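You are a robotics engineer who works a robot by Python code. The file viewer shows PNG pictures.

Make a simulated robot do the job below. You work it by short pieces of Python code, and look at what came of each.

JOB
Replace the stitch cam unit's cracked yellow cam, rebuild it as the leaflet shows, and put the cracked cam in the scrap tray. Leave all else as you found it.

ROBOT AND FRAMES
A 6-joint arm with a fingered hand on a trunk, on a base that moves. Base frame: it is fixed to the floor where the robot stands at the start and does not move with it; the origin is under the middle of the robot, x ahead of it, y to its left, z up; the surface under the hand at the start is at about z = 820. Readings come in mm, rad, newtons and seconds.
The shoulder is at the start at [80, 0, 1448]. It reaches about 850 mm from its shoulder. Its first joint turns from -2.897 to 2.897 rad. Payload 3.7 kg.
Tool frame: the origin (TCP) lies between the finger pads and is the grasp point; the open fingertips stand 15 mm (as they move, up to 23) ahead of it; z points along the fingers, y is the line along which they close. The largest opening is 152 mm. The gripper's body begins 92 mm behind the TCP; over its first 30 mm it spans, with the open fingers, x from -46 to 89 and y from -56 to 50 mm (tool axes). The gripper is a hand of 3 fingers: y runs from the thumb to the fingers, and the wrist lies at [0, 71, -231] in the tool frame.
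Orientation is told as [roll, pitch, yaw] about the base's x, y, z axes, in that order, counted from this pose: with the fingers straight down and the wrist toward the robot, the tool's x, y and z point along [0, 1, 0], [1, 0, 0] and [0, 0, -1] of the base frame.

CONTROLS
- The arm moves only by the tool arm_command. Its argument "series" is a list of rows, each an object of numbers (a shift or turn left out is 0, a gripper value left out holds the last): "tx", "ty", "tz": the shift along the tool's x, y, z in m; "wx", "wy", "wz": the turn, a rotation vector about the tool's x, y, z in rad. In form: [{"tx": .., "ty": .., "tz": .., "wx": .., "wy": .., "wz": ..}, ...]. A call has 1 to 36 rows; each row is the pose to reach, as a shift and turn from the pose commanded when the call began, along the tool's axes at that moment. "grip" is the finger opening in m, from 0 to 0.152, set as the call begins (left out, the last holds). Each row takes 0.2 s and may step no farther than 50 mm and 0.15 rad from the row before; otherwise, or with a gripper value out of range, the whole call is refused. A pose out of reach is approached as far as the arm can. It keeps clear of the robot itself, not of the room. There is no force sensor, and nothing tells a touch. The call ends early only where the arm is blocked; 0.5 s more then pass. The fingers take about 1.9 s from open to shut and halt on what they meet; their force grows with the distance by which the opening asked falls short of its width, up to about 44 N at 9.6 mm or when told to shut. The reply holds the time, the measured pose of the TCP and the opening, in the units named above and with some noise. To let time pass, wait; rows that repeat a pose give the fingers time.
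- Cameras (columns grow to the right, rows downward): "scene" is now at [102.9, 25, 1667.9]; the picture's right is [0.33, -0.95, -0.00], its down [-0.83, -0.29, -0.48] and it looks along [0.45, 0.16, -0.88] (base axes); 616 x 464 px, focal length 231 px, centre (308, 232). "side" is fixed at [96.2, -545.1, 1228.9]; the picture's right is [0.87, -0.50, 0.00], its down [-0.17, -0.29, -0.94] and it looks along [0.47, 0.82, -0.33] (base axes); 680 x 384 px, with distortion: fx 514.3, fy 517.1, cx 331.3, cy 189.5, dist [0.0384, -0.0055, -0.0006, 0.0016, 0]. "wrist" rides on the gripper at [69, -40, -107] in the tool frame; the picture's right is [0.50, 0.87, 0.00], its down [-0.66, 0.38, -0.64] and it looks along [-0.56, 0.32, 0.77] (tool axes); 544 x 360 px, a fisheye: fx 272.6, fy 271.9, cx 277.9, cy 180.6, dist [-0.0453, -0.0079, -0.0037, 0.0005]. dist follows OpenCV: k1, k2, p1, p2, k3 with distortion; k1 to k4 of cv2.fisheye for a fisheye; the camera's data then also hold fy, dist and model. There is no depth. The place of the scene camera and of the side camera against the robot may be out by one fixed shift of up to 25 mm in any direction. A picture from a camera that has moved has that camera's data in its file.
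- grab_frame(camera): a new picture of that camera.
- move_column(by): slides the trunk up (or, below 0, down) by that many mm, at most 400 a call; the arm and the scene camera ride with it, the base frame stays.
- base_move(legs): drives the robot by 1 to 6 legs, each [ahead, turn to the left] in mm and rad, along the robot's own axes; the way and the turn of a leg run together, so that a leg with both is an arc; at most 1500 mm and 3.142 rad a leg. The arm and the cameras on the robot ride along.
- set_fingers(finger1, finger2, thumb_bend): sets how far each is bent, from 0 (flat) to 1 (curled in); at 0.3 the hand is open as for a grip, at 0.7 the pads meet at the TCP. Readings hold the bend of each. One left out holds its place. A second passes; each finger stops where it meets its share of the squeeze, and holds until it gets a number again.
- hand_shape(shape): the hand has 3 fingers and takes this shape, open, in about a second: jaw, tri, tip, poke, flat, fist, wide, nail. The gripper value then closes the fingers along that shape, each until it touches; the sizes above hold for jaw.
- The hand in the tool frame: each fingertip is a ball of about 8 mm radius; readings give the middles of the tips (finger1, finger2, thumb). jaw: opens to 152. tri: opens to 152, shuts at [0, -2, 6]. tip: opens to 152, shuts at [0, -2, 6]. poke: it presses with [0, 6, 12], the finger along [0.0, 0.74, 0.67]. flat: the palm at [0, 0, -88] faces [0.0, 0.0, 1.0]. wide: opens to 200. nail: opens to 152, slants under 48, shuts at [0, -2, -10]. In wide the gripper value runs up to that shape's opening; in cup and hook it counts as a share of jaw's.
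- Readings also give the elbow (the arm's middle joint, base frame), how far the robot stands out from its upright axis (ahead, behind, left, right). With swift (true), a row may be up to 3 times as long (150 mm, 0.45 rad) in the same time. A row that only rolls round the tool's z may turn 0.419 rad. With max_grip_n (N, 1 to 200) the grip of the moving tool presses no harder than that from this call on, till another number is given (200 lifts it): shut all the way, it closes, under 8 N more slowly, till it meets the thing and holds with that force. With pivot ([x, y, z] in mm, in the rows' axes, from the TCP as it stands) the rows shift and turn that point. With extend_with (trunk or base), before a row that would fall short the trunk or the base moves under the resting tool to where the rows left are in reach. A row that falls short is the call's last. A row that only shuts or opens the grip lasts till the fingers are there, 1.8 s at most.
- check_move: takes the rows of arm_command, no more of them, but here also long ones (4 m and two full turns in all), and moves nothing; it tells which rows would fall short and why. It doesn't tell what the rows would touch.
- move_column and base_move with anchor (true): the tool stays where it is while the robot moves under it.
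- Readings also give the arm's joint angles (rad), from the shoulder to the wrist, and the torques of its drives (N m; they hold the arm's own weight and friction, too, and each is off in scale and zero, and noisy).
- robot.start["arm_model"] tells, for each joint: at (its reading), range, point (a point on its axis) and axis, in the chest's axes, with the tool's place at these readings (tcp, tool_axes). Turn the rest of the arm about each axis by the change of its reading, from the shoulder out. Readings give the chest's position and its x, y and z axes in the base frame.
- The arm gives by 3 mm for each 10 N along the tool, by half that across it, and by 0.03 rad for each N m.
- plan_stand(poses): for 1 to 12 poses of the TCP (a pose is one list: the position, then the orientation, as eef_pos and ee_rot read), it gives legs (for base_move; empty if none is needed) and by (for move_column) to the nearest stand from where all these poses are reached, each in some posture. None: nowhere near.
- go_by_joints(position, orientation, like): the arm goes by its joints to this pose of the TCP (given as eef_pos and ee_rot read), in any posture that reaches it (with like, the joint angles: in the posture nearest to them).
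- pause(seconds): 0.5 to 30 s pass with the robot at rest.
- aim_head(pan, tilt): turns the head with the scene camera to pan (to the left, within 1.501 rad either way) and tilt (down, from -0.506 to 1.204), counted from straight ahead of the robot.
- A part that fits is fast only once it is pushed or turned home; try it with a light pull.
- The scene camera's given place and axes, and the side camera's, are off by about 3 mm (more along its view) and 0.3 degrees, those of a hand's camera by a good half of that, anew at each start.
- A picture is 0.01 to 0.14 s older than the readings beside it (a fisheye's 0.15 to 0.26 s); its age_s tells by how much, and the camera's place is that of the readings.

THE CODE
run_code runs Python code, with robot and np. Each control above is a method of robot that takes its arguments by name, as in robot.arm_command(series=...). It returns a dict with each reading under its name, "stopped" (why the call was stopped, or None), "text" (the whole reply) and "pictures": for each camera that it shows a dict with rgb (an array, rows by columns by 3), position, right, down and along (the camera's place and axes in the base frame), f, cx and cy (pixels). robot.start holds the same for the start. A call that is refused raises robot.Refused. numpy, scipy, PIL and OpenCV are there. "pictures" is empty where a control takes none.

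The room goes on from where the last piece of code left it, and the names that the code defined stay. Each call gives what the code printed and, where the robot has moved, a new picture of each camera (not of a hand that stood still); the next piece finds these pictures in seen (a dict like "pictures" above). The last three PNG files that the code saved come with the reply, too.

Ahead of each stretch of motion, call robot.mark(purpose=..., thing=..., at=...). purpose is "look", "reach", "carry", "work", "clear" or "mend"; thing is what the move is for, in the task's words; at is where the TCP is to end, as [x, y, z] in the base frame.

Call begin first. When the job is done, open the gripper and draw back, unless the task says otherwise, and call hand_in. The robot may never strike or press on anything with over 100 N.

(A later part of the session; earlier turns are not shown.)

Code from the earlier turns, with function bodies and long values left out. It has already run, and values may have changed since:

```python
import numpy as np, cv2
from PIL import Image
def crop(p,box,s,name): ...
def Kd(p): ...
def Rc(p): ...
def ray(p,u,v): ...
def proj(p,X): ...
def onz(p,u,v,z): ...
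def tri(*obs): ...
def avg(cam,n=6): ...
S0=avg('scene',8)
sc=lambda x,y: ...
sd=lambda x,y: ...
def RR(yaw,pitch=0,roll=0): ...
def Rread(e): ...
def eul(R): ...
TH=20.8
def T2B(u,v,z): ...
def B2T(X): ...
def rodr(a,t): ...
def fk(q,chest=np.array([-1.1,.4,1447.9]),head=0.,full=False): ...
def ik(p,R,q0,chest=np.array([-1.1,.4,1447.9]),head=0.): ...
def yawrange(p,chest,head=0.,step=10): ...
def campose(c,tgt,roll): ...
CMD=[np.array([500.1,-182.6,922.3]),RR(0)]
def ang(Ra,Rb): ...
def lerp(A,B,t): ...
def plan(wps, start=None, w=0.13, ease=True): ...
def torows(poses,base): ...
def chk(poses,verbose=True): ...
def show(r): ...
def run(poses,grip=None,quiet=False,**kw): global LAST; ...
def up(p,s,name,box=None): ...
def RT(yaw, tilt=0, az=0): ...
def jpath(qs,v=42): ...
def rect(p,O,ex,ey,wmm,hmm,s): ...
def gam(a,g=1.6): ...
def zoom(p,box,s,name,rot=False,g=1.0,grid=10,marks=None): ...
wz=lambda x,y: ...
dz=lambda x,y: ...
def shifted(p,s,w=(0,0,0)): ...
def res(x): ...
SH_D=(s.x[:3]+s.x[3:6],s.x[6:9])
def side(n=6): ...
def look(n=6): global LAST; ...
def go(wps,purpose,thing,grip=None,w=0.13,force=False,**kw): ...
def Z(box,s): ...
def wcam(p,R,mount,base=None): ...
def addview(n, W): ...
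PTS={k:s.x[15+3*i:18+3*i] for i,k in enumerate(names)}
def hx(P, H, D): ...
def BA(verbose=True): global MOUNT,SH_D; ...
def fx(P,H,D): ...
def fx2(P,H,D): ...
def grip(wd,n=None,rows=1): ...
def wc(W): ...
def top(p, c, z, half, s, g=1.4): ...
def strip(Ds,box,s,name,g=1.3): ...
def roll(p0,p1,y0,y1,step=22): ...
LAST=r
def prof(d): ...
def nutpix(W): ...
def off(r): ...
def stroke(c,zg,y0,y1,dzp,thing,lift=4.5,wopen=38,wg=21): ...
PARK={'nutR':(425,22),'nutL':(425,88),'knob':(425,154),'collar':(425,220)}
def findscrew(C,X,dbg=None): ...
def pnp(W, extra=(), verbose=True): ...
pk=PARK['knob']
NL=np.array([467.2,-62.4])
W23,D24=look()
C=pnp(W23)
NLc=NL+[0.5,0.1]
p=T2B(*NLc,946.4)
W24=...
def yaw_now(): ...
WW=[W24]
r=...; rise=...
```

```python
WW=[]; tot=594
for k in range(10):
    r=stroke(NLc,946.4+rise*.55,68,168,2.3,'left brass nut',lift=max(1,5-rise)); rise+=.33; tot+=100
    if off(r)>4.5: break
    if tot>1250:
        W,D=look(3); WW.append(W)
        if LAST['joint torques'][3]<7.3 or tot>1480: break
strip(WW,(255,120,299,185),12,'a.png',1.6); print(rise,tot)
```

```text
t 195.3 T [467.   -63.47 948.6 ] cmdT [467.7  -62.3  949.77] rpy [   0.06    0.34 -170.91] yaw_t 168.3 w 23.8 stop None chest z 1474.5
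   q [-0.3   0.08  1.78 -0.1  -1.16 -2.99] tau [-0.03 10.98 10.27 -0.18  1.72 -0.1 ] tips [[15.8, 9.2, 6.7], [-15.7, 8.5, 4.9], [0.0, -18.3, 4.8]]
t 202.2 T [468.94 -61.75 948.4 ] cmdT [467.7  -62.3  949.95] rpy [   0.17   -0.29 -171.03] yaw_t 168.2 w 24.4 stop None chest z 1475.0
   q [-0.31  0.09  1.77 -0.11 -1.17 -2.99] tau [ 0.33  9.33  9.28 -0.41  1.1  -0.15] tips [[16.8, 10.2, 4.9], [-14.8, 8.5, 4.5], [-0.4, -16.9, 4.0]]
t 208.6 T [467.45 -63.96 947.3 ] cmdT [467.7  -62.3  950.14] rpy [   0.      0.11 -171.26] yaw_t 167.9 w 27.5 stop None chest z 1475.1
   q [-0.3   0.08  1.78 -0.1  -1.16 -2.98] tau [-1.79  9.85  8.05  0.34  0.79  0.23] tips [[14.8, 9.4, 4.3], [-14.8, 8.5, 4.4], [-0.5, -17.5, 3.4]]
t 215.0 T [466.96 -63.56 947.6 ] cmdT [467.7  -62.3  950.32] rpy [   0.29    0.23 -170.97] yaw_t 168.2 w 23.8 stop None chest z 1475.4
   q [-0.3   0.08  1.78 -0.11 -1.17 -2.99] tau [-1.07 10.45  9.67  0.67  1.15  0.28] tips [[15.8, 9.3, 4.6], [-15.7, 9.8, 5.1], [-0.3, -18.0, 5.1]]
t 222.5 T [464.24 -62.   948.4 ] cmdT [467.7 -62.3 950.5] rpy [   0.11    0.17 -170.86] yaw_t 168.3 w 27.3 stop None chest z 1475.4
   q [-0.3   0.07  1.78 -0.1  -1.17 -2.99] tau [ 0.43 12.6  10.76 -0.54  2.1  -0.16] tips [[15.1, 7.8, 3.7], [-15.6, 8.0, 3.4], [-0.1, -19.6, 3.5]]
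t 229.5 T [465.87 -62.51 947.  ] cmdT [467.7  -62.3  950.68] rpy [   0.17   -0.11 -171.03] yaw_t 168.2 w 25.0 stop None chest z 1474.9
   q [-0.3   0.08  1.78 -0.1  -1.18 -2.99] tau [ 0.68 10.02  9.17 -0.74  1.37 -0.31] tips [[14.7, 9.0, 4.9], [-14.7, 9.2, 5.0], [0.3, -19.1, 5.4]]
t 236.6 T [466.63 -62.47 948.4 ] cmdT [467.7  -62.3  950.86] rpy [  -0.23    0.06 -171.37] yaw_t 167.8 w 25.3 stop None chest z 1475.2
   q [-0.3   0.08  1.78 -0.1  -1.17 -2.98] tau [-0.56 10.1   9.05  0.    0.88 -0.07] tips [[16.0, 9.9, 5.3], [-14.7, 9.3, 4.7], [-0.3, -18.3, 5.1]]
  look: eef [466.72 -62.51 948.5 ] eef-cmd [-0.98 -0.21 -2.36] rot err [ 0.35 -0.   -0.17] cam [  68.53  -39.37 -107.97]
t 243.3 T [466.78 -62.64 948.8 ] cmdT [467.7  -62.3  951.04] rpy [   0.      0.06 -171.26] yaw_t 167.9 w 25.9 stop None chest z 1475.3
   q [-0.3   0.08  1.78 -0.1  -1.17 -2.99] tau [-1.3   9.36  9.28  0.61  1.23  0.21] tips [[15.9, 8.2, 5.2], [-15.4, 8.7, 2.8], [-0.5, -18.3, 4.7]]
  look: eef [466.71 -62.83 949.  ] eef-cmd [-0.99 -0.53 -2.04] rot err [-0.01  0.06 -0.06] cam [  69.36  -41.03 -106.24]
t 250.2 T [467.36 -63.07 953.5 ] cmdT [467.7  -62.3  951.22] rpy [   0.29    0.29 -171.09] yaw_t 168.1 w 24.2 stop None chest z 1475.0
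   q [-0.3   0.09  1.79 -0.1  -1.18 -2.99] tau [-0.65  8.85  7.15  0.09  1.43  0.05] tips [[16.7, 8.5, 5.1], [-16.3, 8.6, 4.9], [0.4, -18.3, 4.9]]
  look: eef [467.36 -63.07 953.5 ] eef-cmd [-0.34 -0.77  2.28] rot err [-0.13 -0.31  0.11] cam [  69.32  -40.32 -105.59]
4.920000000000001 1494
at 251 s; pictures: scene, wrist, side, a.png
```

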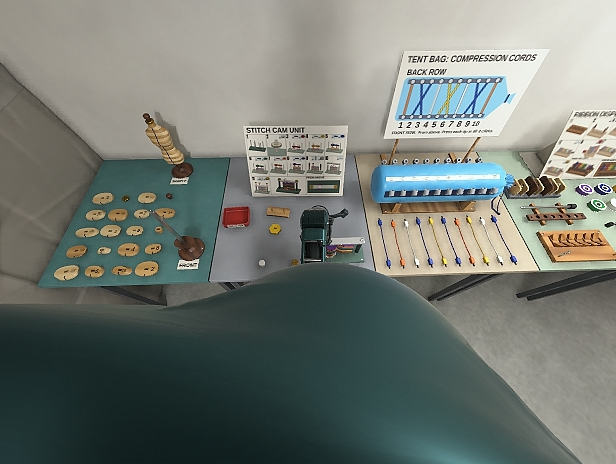

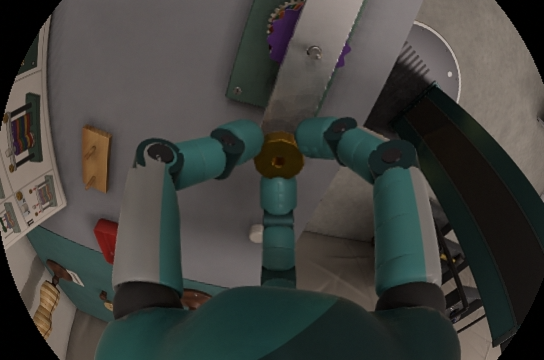

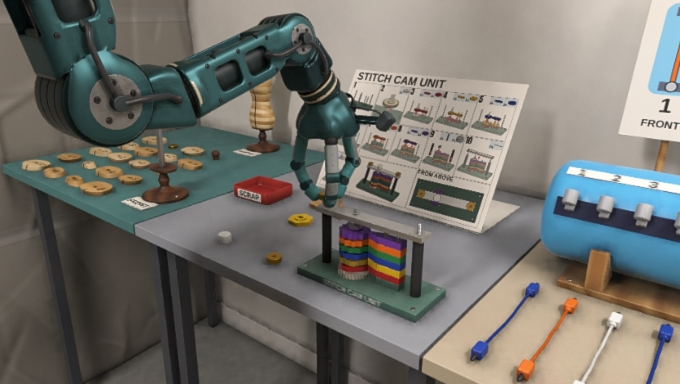

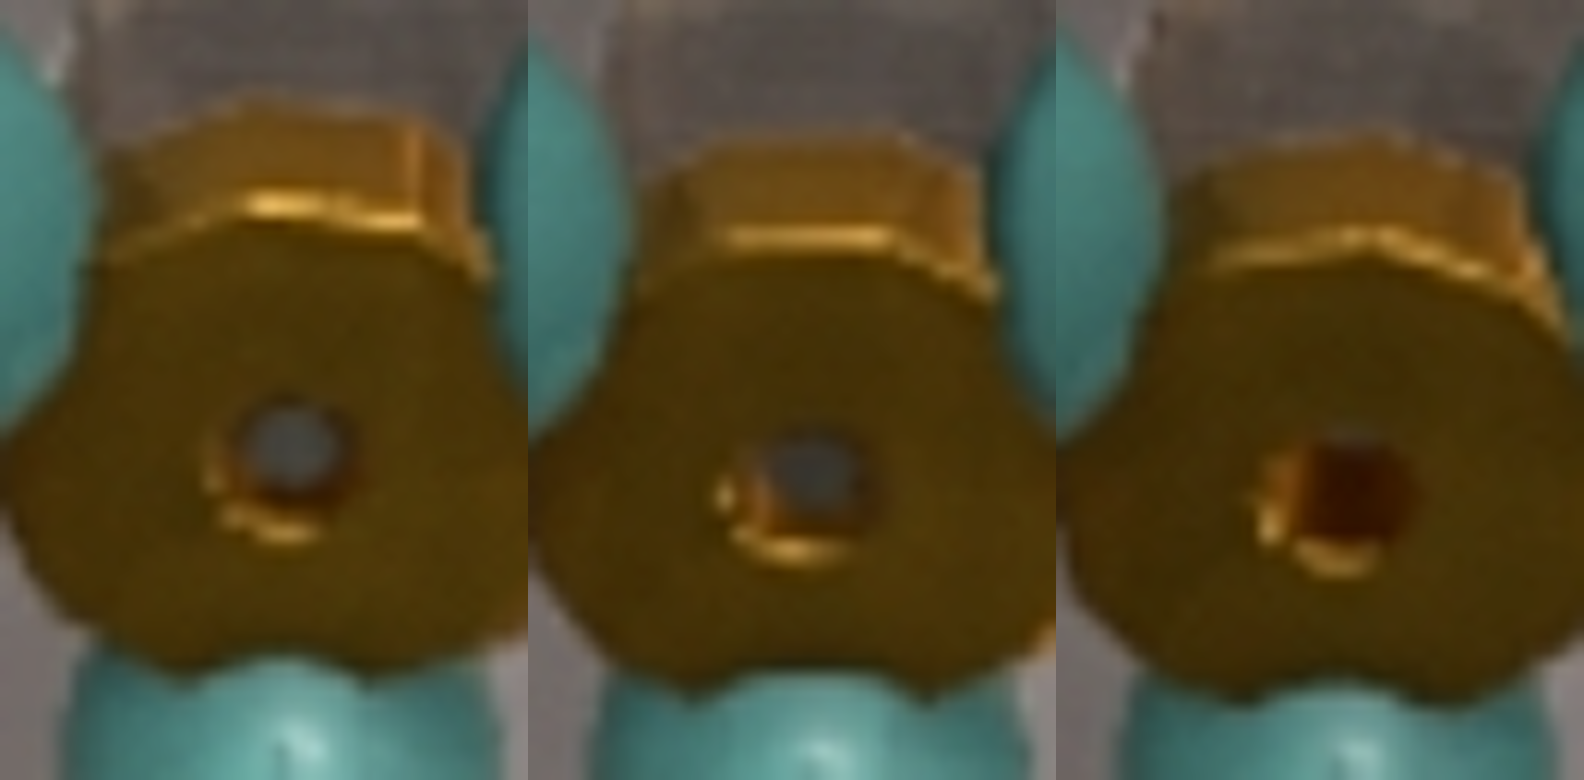

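```python
pk=PARK['nutL']
r=go([(T2B(467.6,-62.4,970),RT(167),7,4),(T2B(458,-30,982),RT(158),25,15),(T2B(428,80,920),RT(135),35,25),(T2B(*pk,865),RT(128),28,10),(T2B(*pk,845),RT(128),14,0),(T2B(*pk,834.6),RT(128),5)],'carry','left brass nut')
W25,D26=look(4)
def release(wd,thing,n=4,up_=2):
    robot.mark(purpose='clear',thing=thing,at=(CMD[0]+[0,0,up_]).tolist())
    return run([(CMD[0]+[0,0,up_*(k+1)/n],CMD[1]) for k in range(n)],grip=wd)
r=release(42,'left brass nut')
W26,D27=look(4)
strip([W25,W26],(220,110,340,215),6,'a.png',1.6)
zoom(D27,(200,170,440,275),6,'b.png',g=1.2)
```

```text
t 254.6 T [424.73  86.3  835.  ] cmdT [425.   88.  834.6] rpy [  0.17  -0.06 148.63] yaw_t 127.8 w 24.3 stop None chest z 1474.5
   q [-0.87  0.2   1.19 -0.71 -1.34 -1.57] tau [-0.92  7.88  5.47 -0.64 -0.01  0.  ] tips [[16.0, 8.6, 5.7], [-16.3, 8.6, 4.9], [-0.1, -19.5, 4.6]]
  look: eef [424.73  86.3  835.  ] eef-cmd [-0.27 -1.7   0.4 ] rot err [-0.12  0.14 -0.17] cam [  68.13  -38.9  -105.94]
t 257.2 T [423.86  85.99 837.1 ] cmdT [425.   88.  836.6] rpy [  0.17  -0.06 148.63] yaw_t 127.8 w 42.1 stop None chest z 1474.5
   q [-0.87  0.2   1.2  -0.71 -1.34 -1.57] tau [-0.92  7.85  5.3  -0.54 -0.04 -0.07] tips [[26.7, 15.1, 6.8], [-27.4, 14.9, 8.1], [-0.4, -30.4, 6.1]]
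  look: eef [423.84  86.21 837.  ] eef-cmd [-1.16 -1.79  0.4 ] rot err [-0.12  0.14 -0.17] cam [  68.59  -38.71 -105.63]
at 258 s; pictures: scene, wrist, side, a.png, b.png
```

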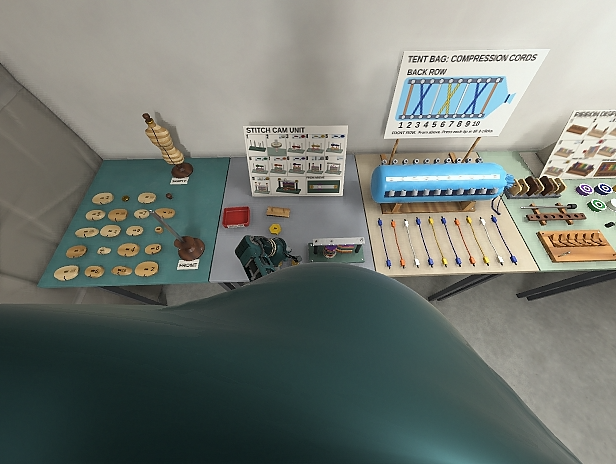

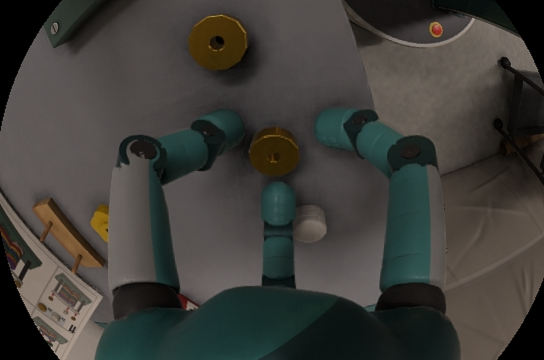

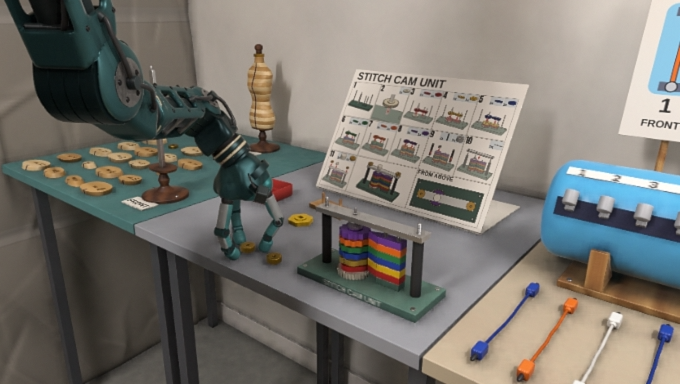

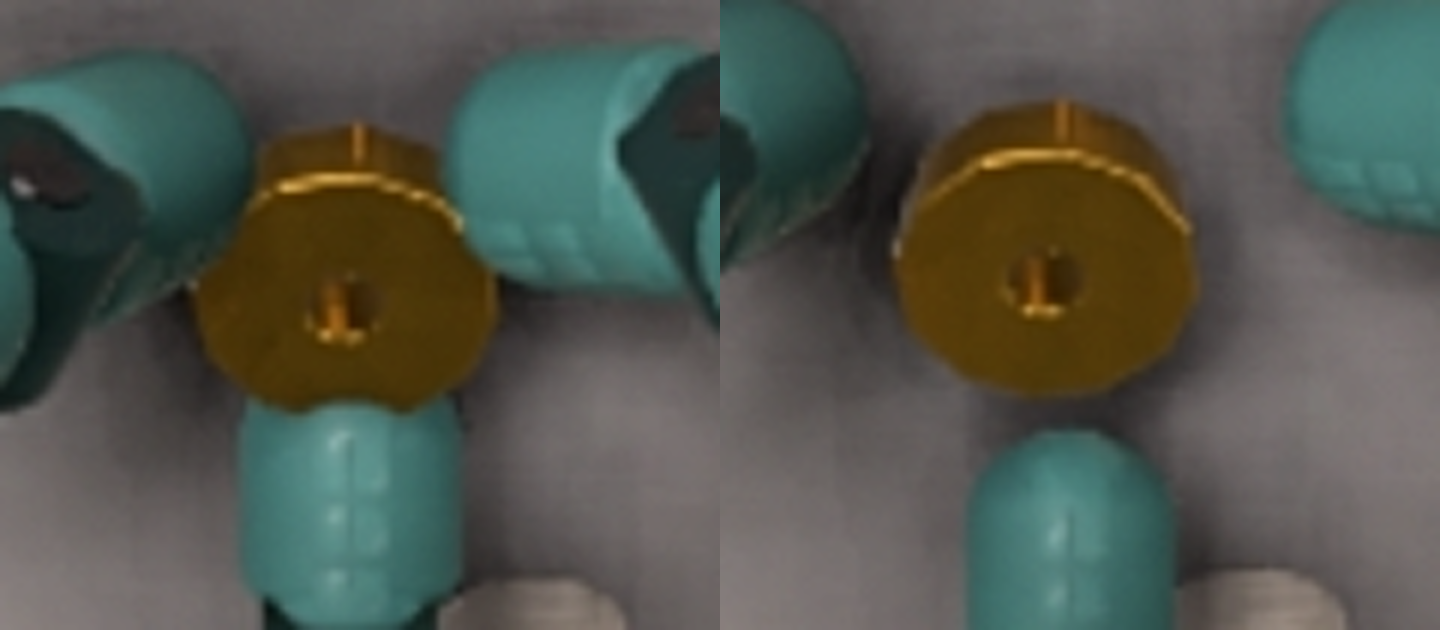

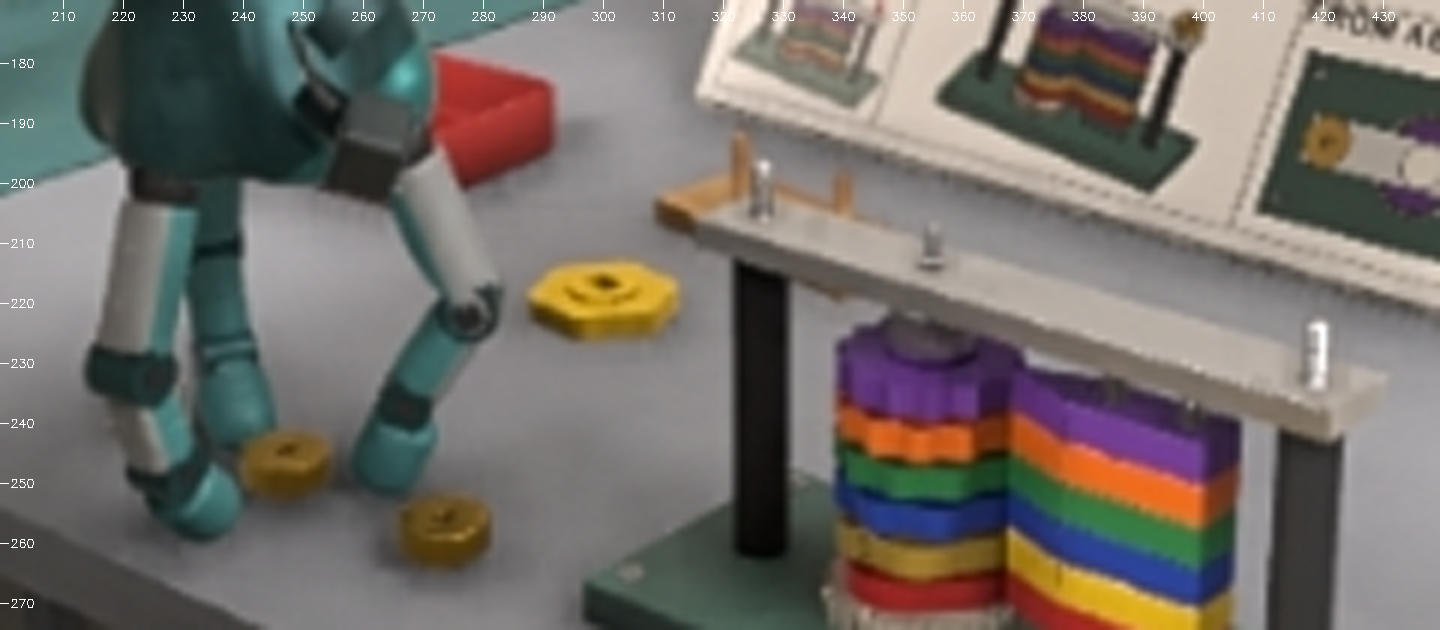

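```python
C23=pnp(W23)
Dc=shifted(avg('side',8),*SH_D)
zoom(W23,(295,170,480,270),7,'a.png',g=1.5)
TZ=812.7
Sc=shifted(S0,SH_D[0])
def topview(C,u0,u1,v0,v1,z,s,g=1.4):
    im=gam(rect(C,T2B(u1,v1,z),T2B(0,-1,0),T2B(-1,0,0),v1-v0,u1-u0,s),g).copy()
    st=50 if u1-u0>150 else 10
    for v in range(int(np.ceil(v0/st))*st,int(v1),st):
        X=int((v1-v)*s); cv2.line(im,(X,0),(X,8),(255,255,255),1); cv2.putText(im,str(v),(X-12,20),0,.4,(255,255,255),1)
    for u in range(int(np.ceil(u0/st))*st,int(u1),st):
        Y=int((u1-u)*s); cv2.line(im,(0,Y),(8,Y),(255,255,255),1); cv2.putText(im,str(u),(10,Y+4),0,.4,(255,255,255),1)
    return im
Image.fromarray(topview(Sc,340,800,-320,380,TZ+8,2,1.1)).save('b.png')
Image.fromarray(topview(Dc,340,800,-320,380,TZ+8,2,1.2)).save('c.png')
```

```text
pnp n 2 cost 0.4 hand [465.87 -62.61 958.28] hand-cmd [-1.33 -0.21  0.28]
at 258 s; pictures: a.png, b.png, c.png
```

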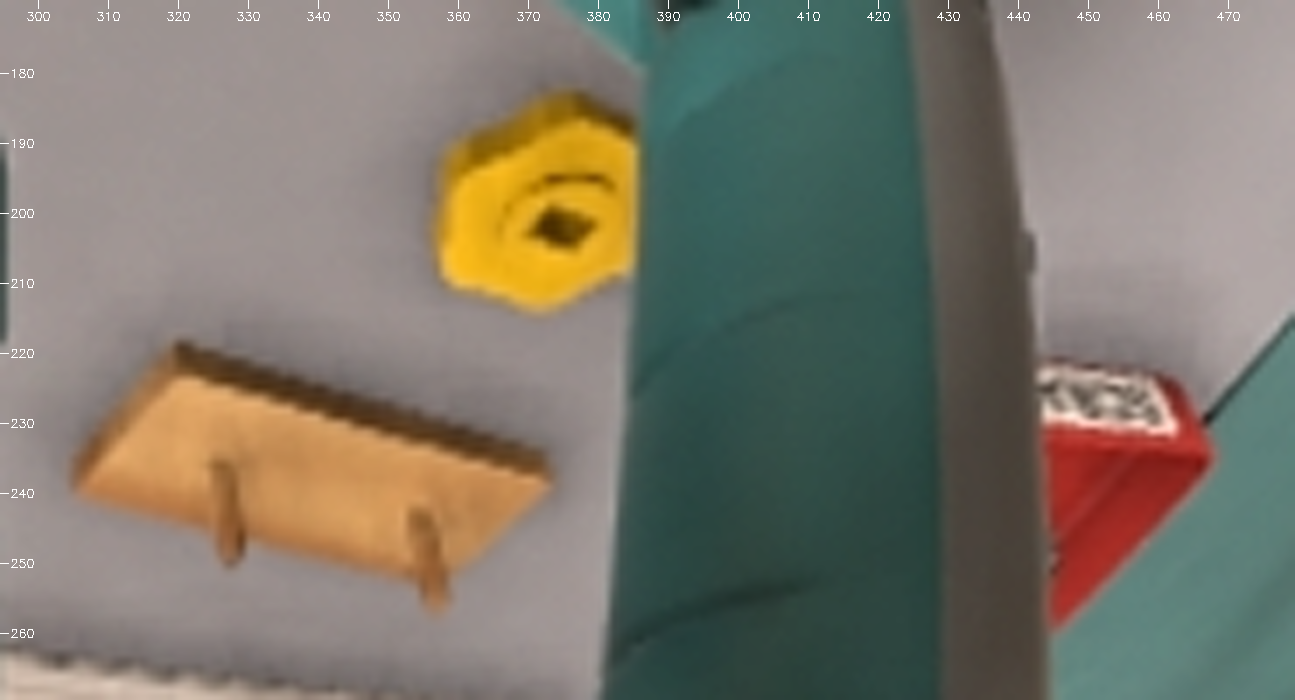

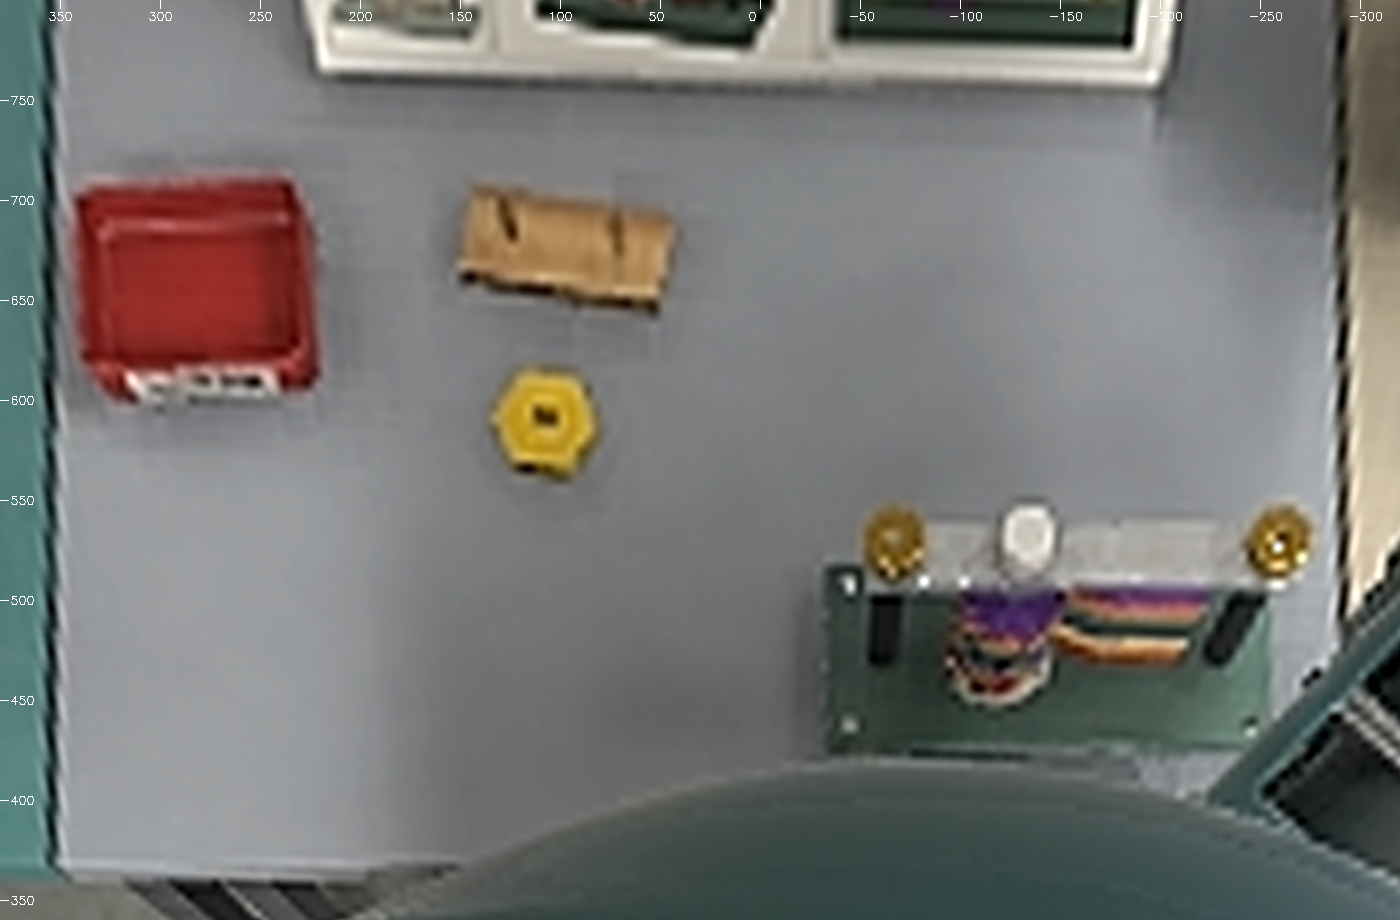

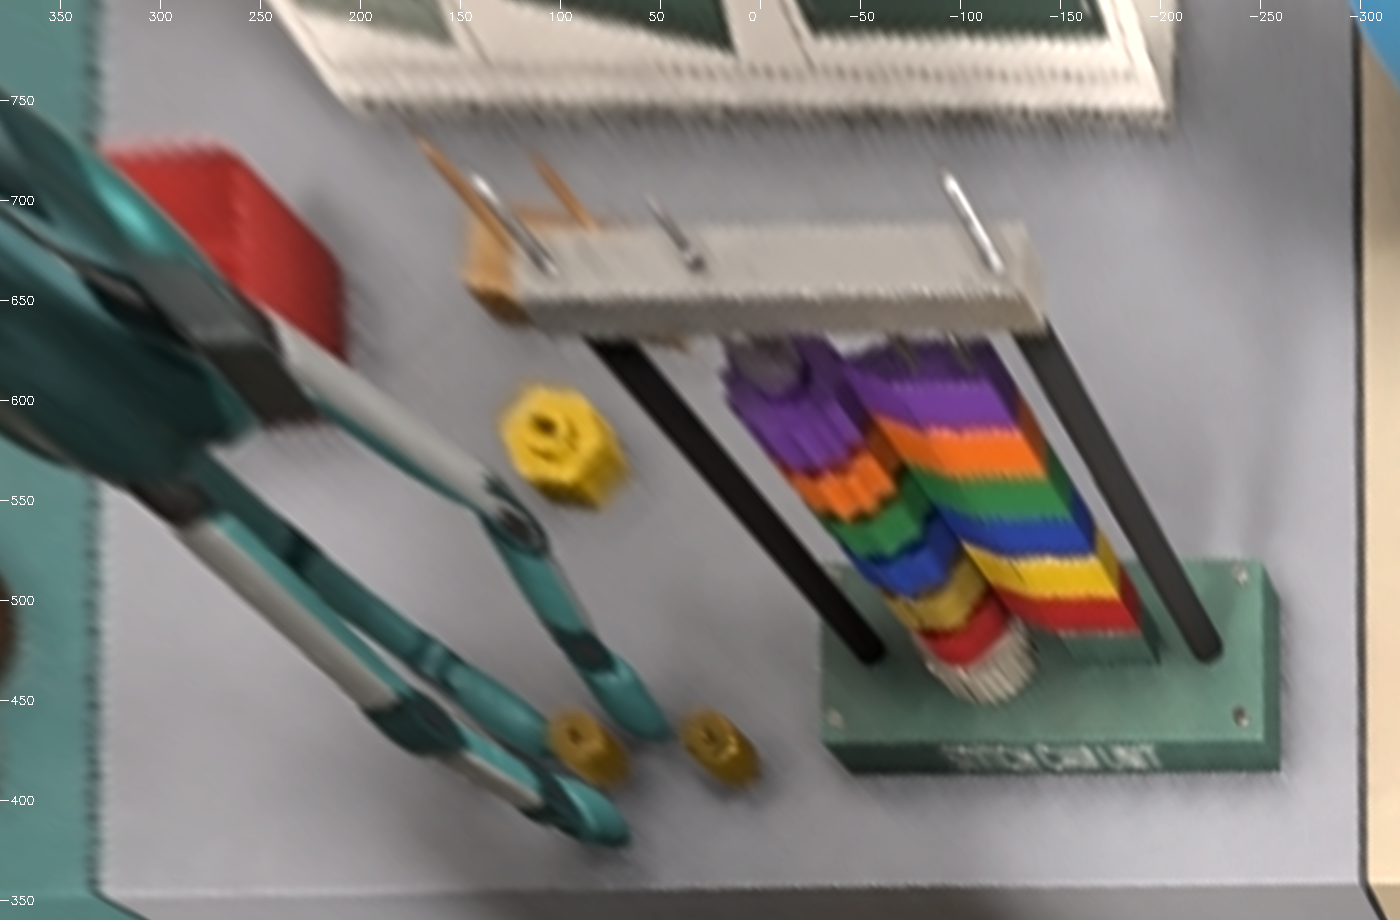

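```python
PARK.update(purple=(508,242),orange=(508,152),green=(508,62),blue=(590,5),bridge=(585,-148))
ch=np.array([-1.1,.4,1368.])
for k,v in PARK.items(): print(k,yawrange(T2B(*v,835),ch,step=5))
print('new',yawrange(T2B(585,104,835),ch,step=5),'unit',yawrange(T2B(468,-118,985),ch,step=5),yawrange(T2B(468,-118,865),ch,step=5),'br',yawrange(T2B(474,-145,975),ch,step=5))
r=go([(T2B(*pk,865),RT(128),14,8),(T2B(432,60,945),RT(126),35,30),(T2B(465,-70,985),RT(122),40,30),(T2B(474,-145.5,972),RT(120),25)],'reach','bridge',grip=76)
r=robot.move_column(by=-105,anchor=True); LAST=r; show(r)
W27,D28=look()
C=pnp(W27)
up(W27,2.4,'a.png')
```

```text
nutR [[-165, -70], [85, 180]]
nutL [[-155, -55], [95, 190]]
knob [[-145, -45], [100, 200]]
collar [[-135, -25], [95, 205]]
purple [[-140, -50], [115, 205]]
orange [[-150, -20], [65, 195]]
green [[-160, -40], [60, 185]]
blue [[-170, -85], [95, 175]]
bridge [[-185, -110], [80, 160]]
new [[-160, -85], [110, 185]] unit [[-180, -125], [100, 155]] [[-185, -90], [65, 160]] br [[-185, -125], [90, 150]]
t 260.5 T [ 475.22 -146.29  973.2 ] cmdT [ 474.  -145.5  972. ] rpy [  0.06  -0.29 140.83] yaw_t 120.0 w 74.8 stop None chest z 1474.5
   q [-0.21  0.23  1.68 -0.52 -1.45 -2.31] tau [-0.66  8.85  5.86 -0.59  0.43  0.  ] tips [[40.0, 23.1, 5.6], [-40.5, 22.9, 6.6], [0.0, -46.5, 6.9]]
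t 262.6 T [ 474.34 -147.77  973.3 ] cmdT [ 474.  -145.5  972. ] rpy [  0.    -0.06 140.78] yaw_t 120.0 w 74.8 stop None chest z 1373.7
   q [-0.21  0.34  1.93 -0.53 -1.76 -2.49] tau [-0.34  9.16  5.16 -0.41  0.47 -0.05] tips [[40.0, 23.1, 5.6], [-40.5, 22.9, 6.6], [0.0, -46.5, 6.9]]
  look: eef [ 475.13 -145.4   972.3 ] eef-cmd [1.13 0.1  0.3 ] rot err [-0.05  0.12 -0.02] cam [  70.37  -39.99 -108.4 ]
  pnp n 1 cost 1.9 hand [ 473.49 -146.01  972.77] hand-cmd [-0.51 -0.51  0.77]
at 263 s; pictures: scene, wrist, side, a.png
```

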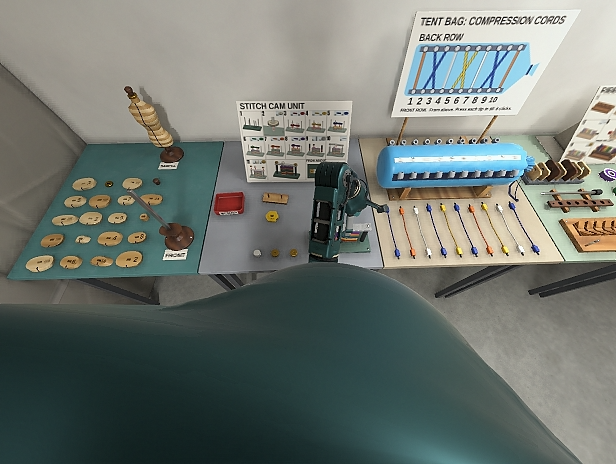

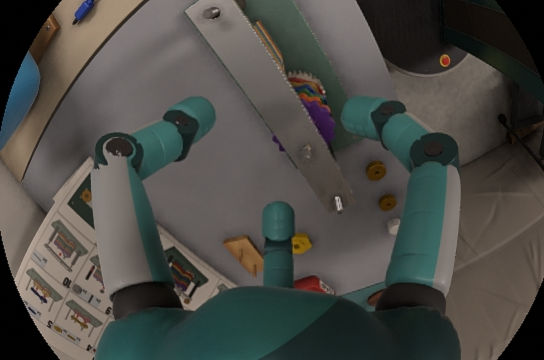

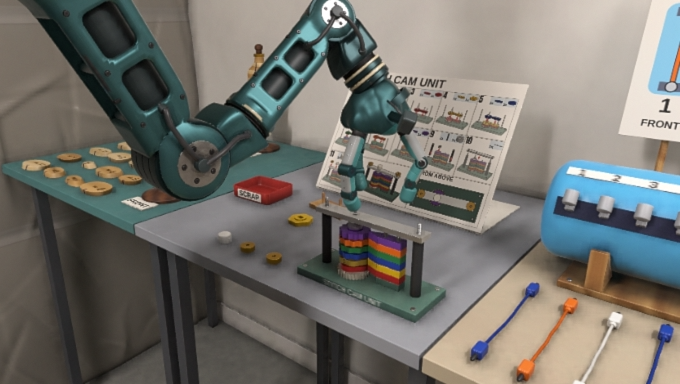

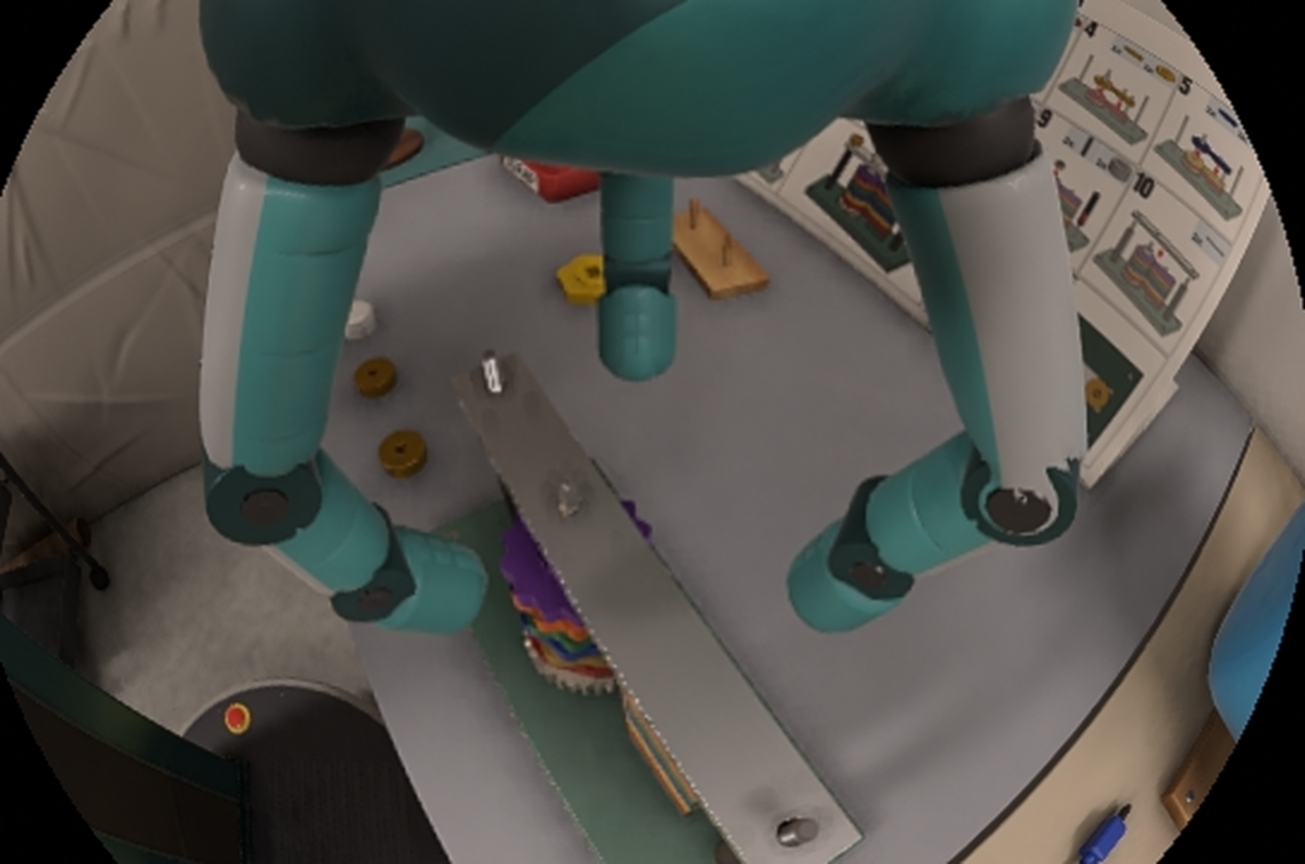

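```python
Image.fromarray(topview(C,435,500,-250,-40,923.6,7,1.4)).save('a.png')
def elev(Cc,u,v0,v1,z0,z1,s,g=1.3):
    im=gam(rect(Cc,T2B(u,v1,z1),T2B(0,-1,0),np.array([0,0,-1.]),v1-v0,z1-z0,s),g).copy()
    for v in range(int(np.ceil(v0/10))*10,int(v1),10):
        X=int((v1-v)*s); cv2.line(im,(X,0),(X,8),(255,255,255),1); cv2.putText(im,str(v),(X-12,20),0,.4,(255,255,255),1)
    for z in range(int(np.ceil(z0/10))*10,int(z1),10):
        Y=int((z1-z)*s); cv2.line(im,(0,Y),(8,Y),(255,255,255),1); cv2.putText(im,str(z),(10,Y+4),0,.4,(255,255,255),1)
    return im
Image.fromarray(elev(Dc,456,-250,-40,815,950,7)).save('b.png')
Image.fromarray(elev(Dc,467.6,-250,-40,815,950,7)).save('c.png')
```

```text
at 263 s; pictures: a.png, b.png, c.png
```

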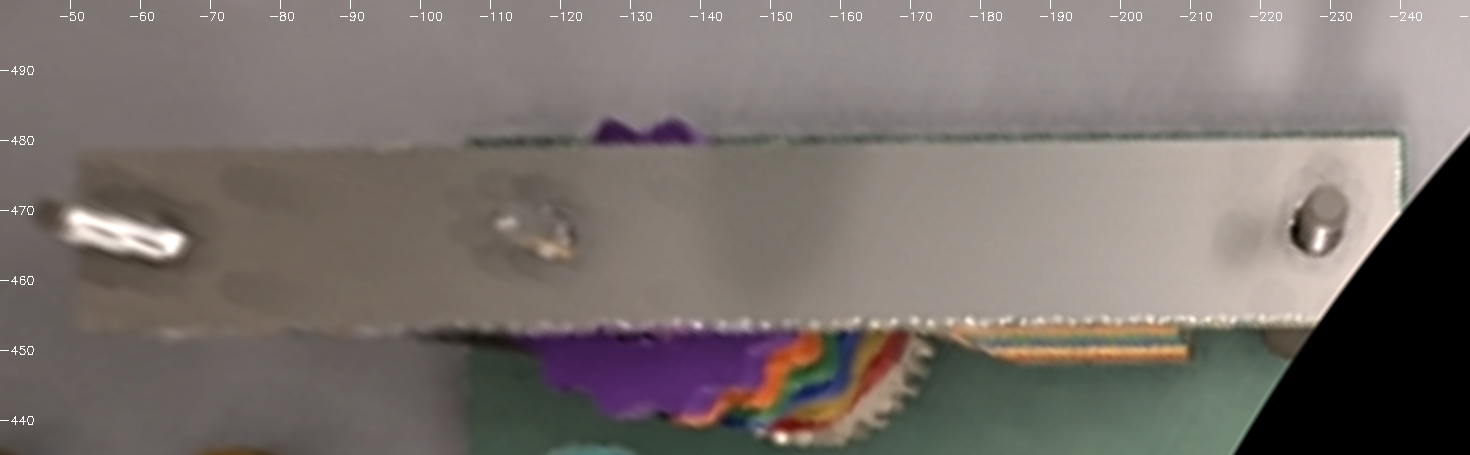

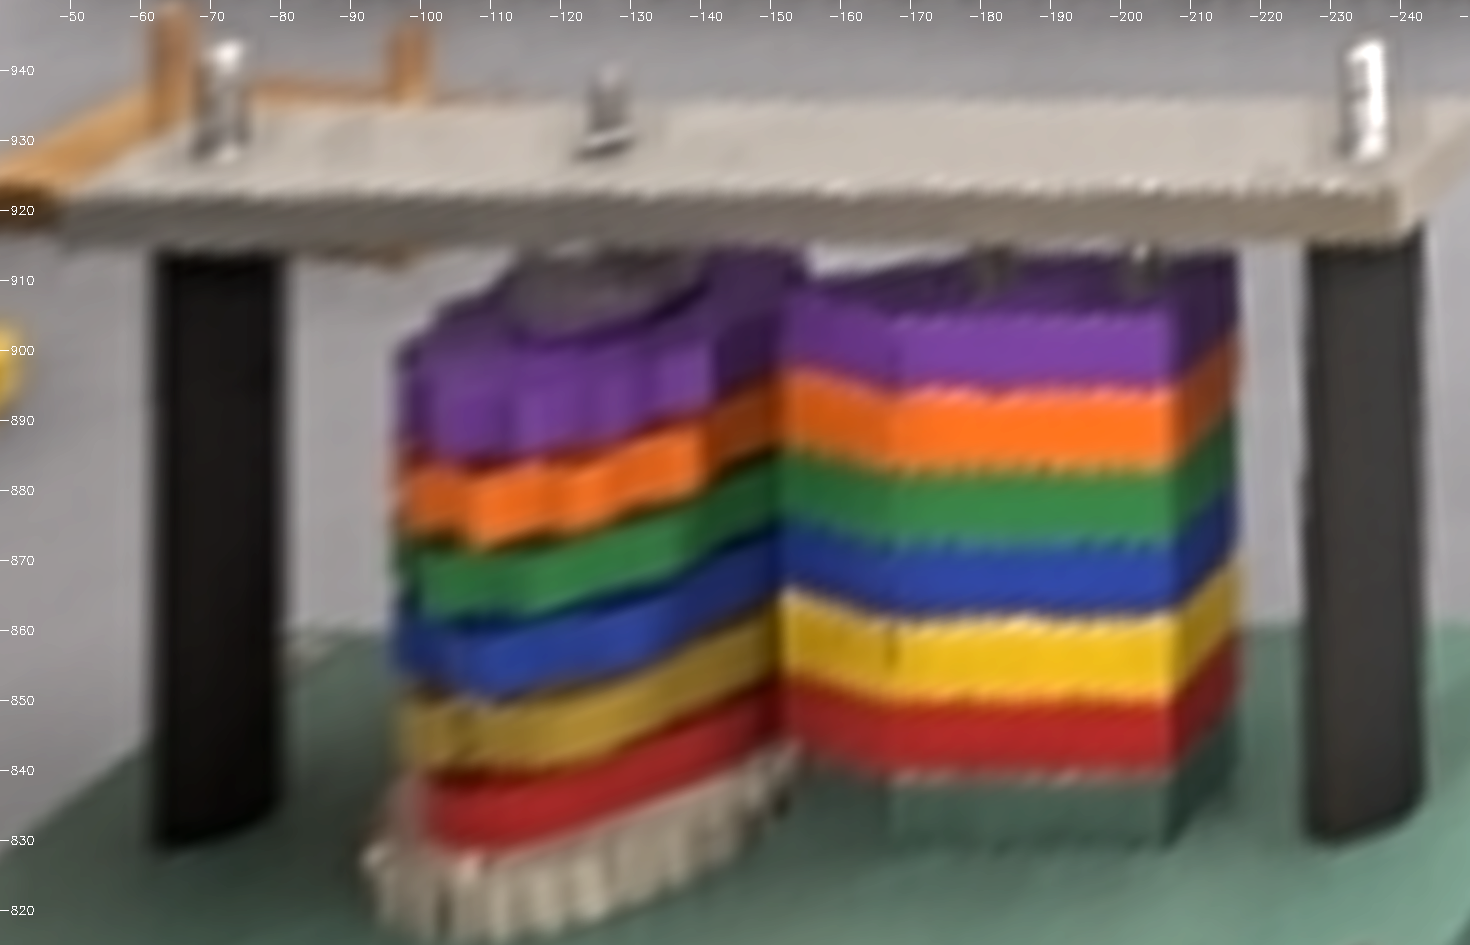

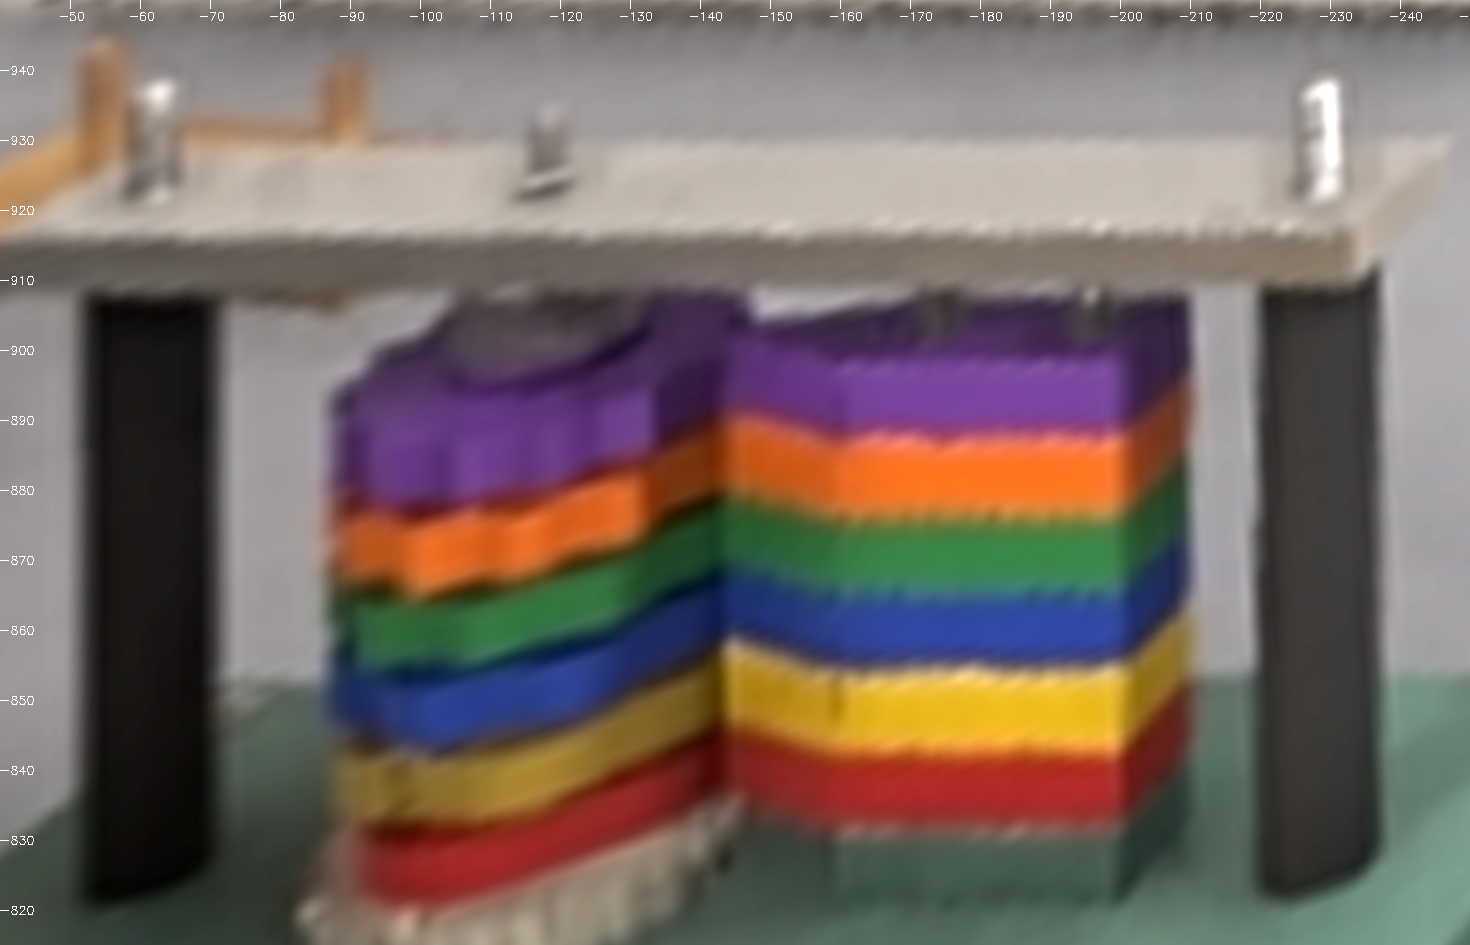

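```python
r=go([(T2B(474.4,-145.5,931.5),RT(120.2),12)],'reach','bridge')
r=grip(35)
W28,D29=look(4); print(W28['tips'])
C=pnp(W28)
zoom(W28,(140,0,420,260),4,'a.png',g=1.4)
zoom(D29,(310,170,440,260),9,'b.png',g=1.2)
```

```text
t 264.5 T [ 473.58 -146.95  933.4 ] cmdT [ 474.4 -145.5  931.5] rpy [  0.    -0.17 140.78] yaw_t 120.0 w 74.8 stop None chest z 1373.7
   q [-0.21  0.28  1.84 -0.52 -1.63 -2.42] tau [-1.    8.95  5.8  -0.45  0.38 -0.01] tips [[40.0, 23.1, 5.6], [-40.5, 22.9, 6.6], [0.0, -46.5, 6.9]]
t 266.0 T [ 475.58 -146.75  932.7 ] cmdT [ 474.4 -145.5  931.5] rpy [  0.    -0.06 140.78] yaw_t 120.0 w 35.1 stop None chest z 1374.0
   q [-0.21  0.28  1.84 -0.52 -1.63 -2.42] tau [-0.21  7.97  5.35 -0.73 -0.48 -0.44] tips [[24.1, 13.0, 5.7], [-15.3, 9.0, 1.3], [-0.4, -18.5, 3.0]]
  look: eef [ 474.64 -146.71  933.4 ] eef-cmd [ 0.24 -1.21  1.9 ] rot err [ 0.04  0.04 -0.22] cam [  69.73  -40.03 -106.04]
[[ 24.1  13.    5.7]
 [-18.4  11.3   3.9]
 [  0.8 -23.1   5.2]]
  pnp n 0 cost 0.0 hand [ 474.46 -146.83  932.92] hand-cmd [ 0.06 -1.33  1.42]
at 266 s; pictures: scene, wrist, side, a.png, b.png
```

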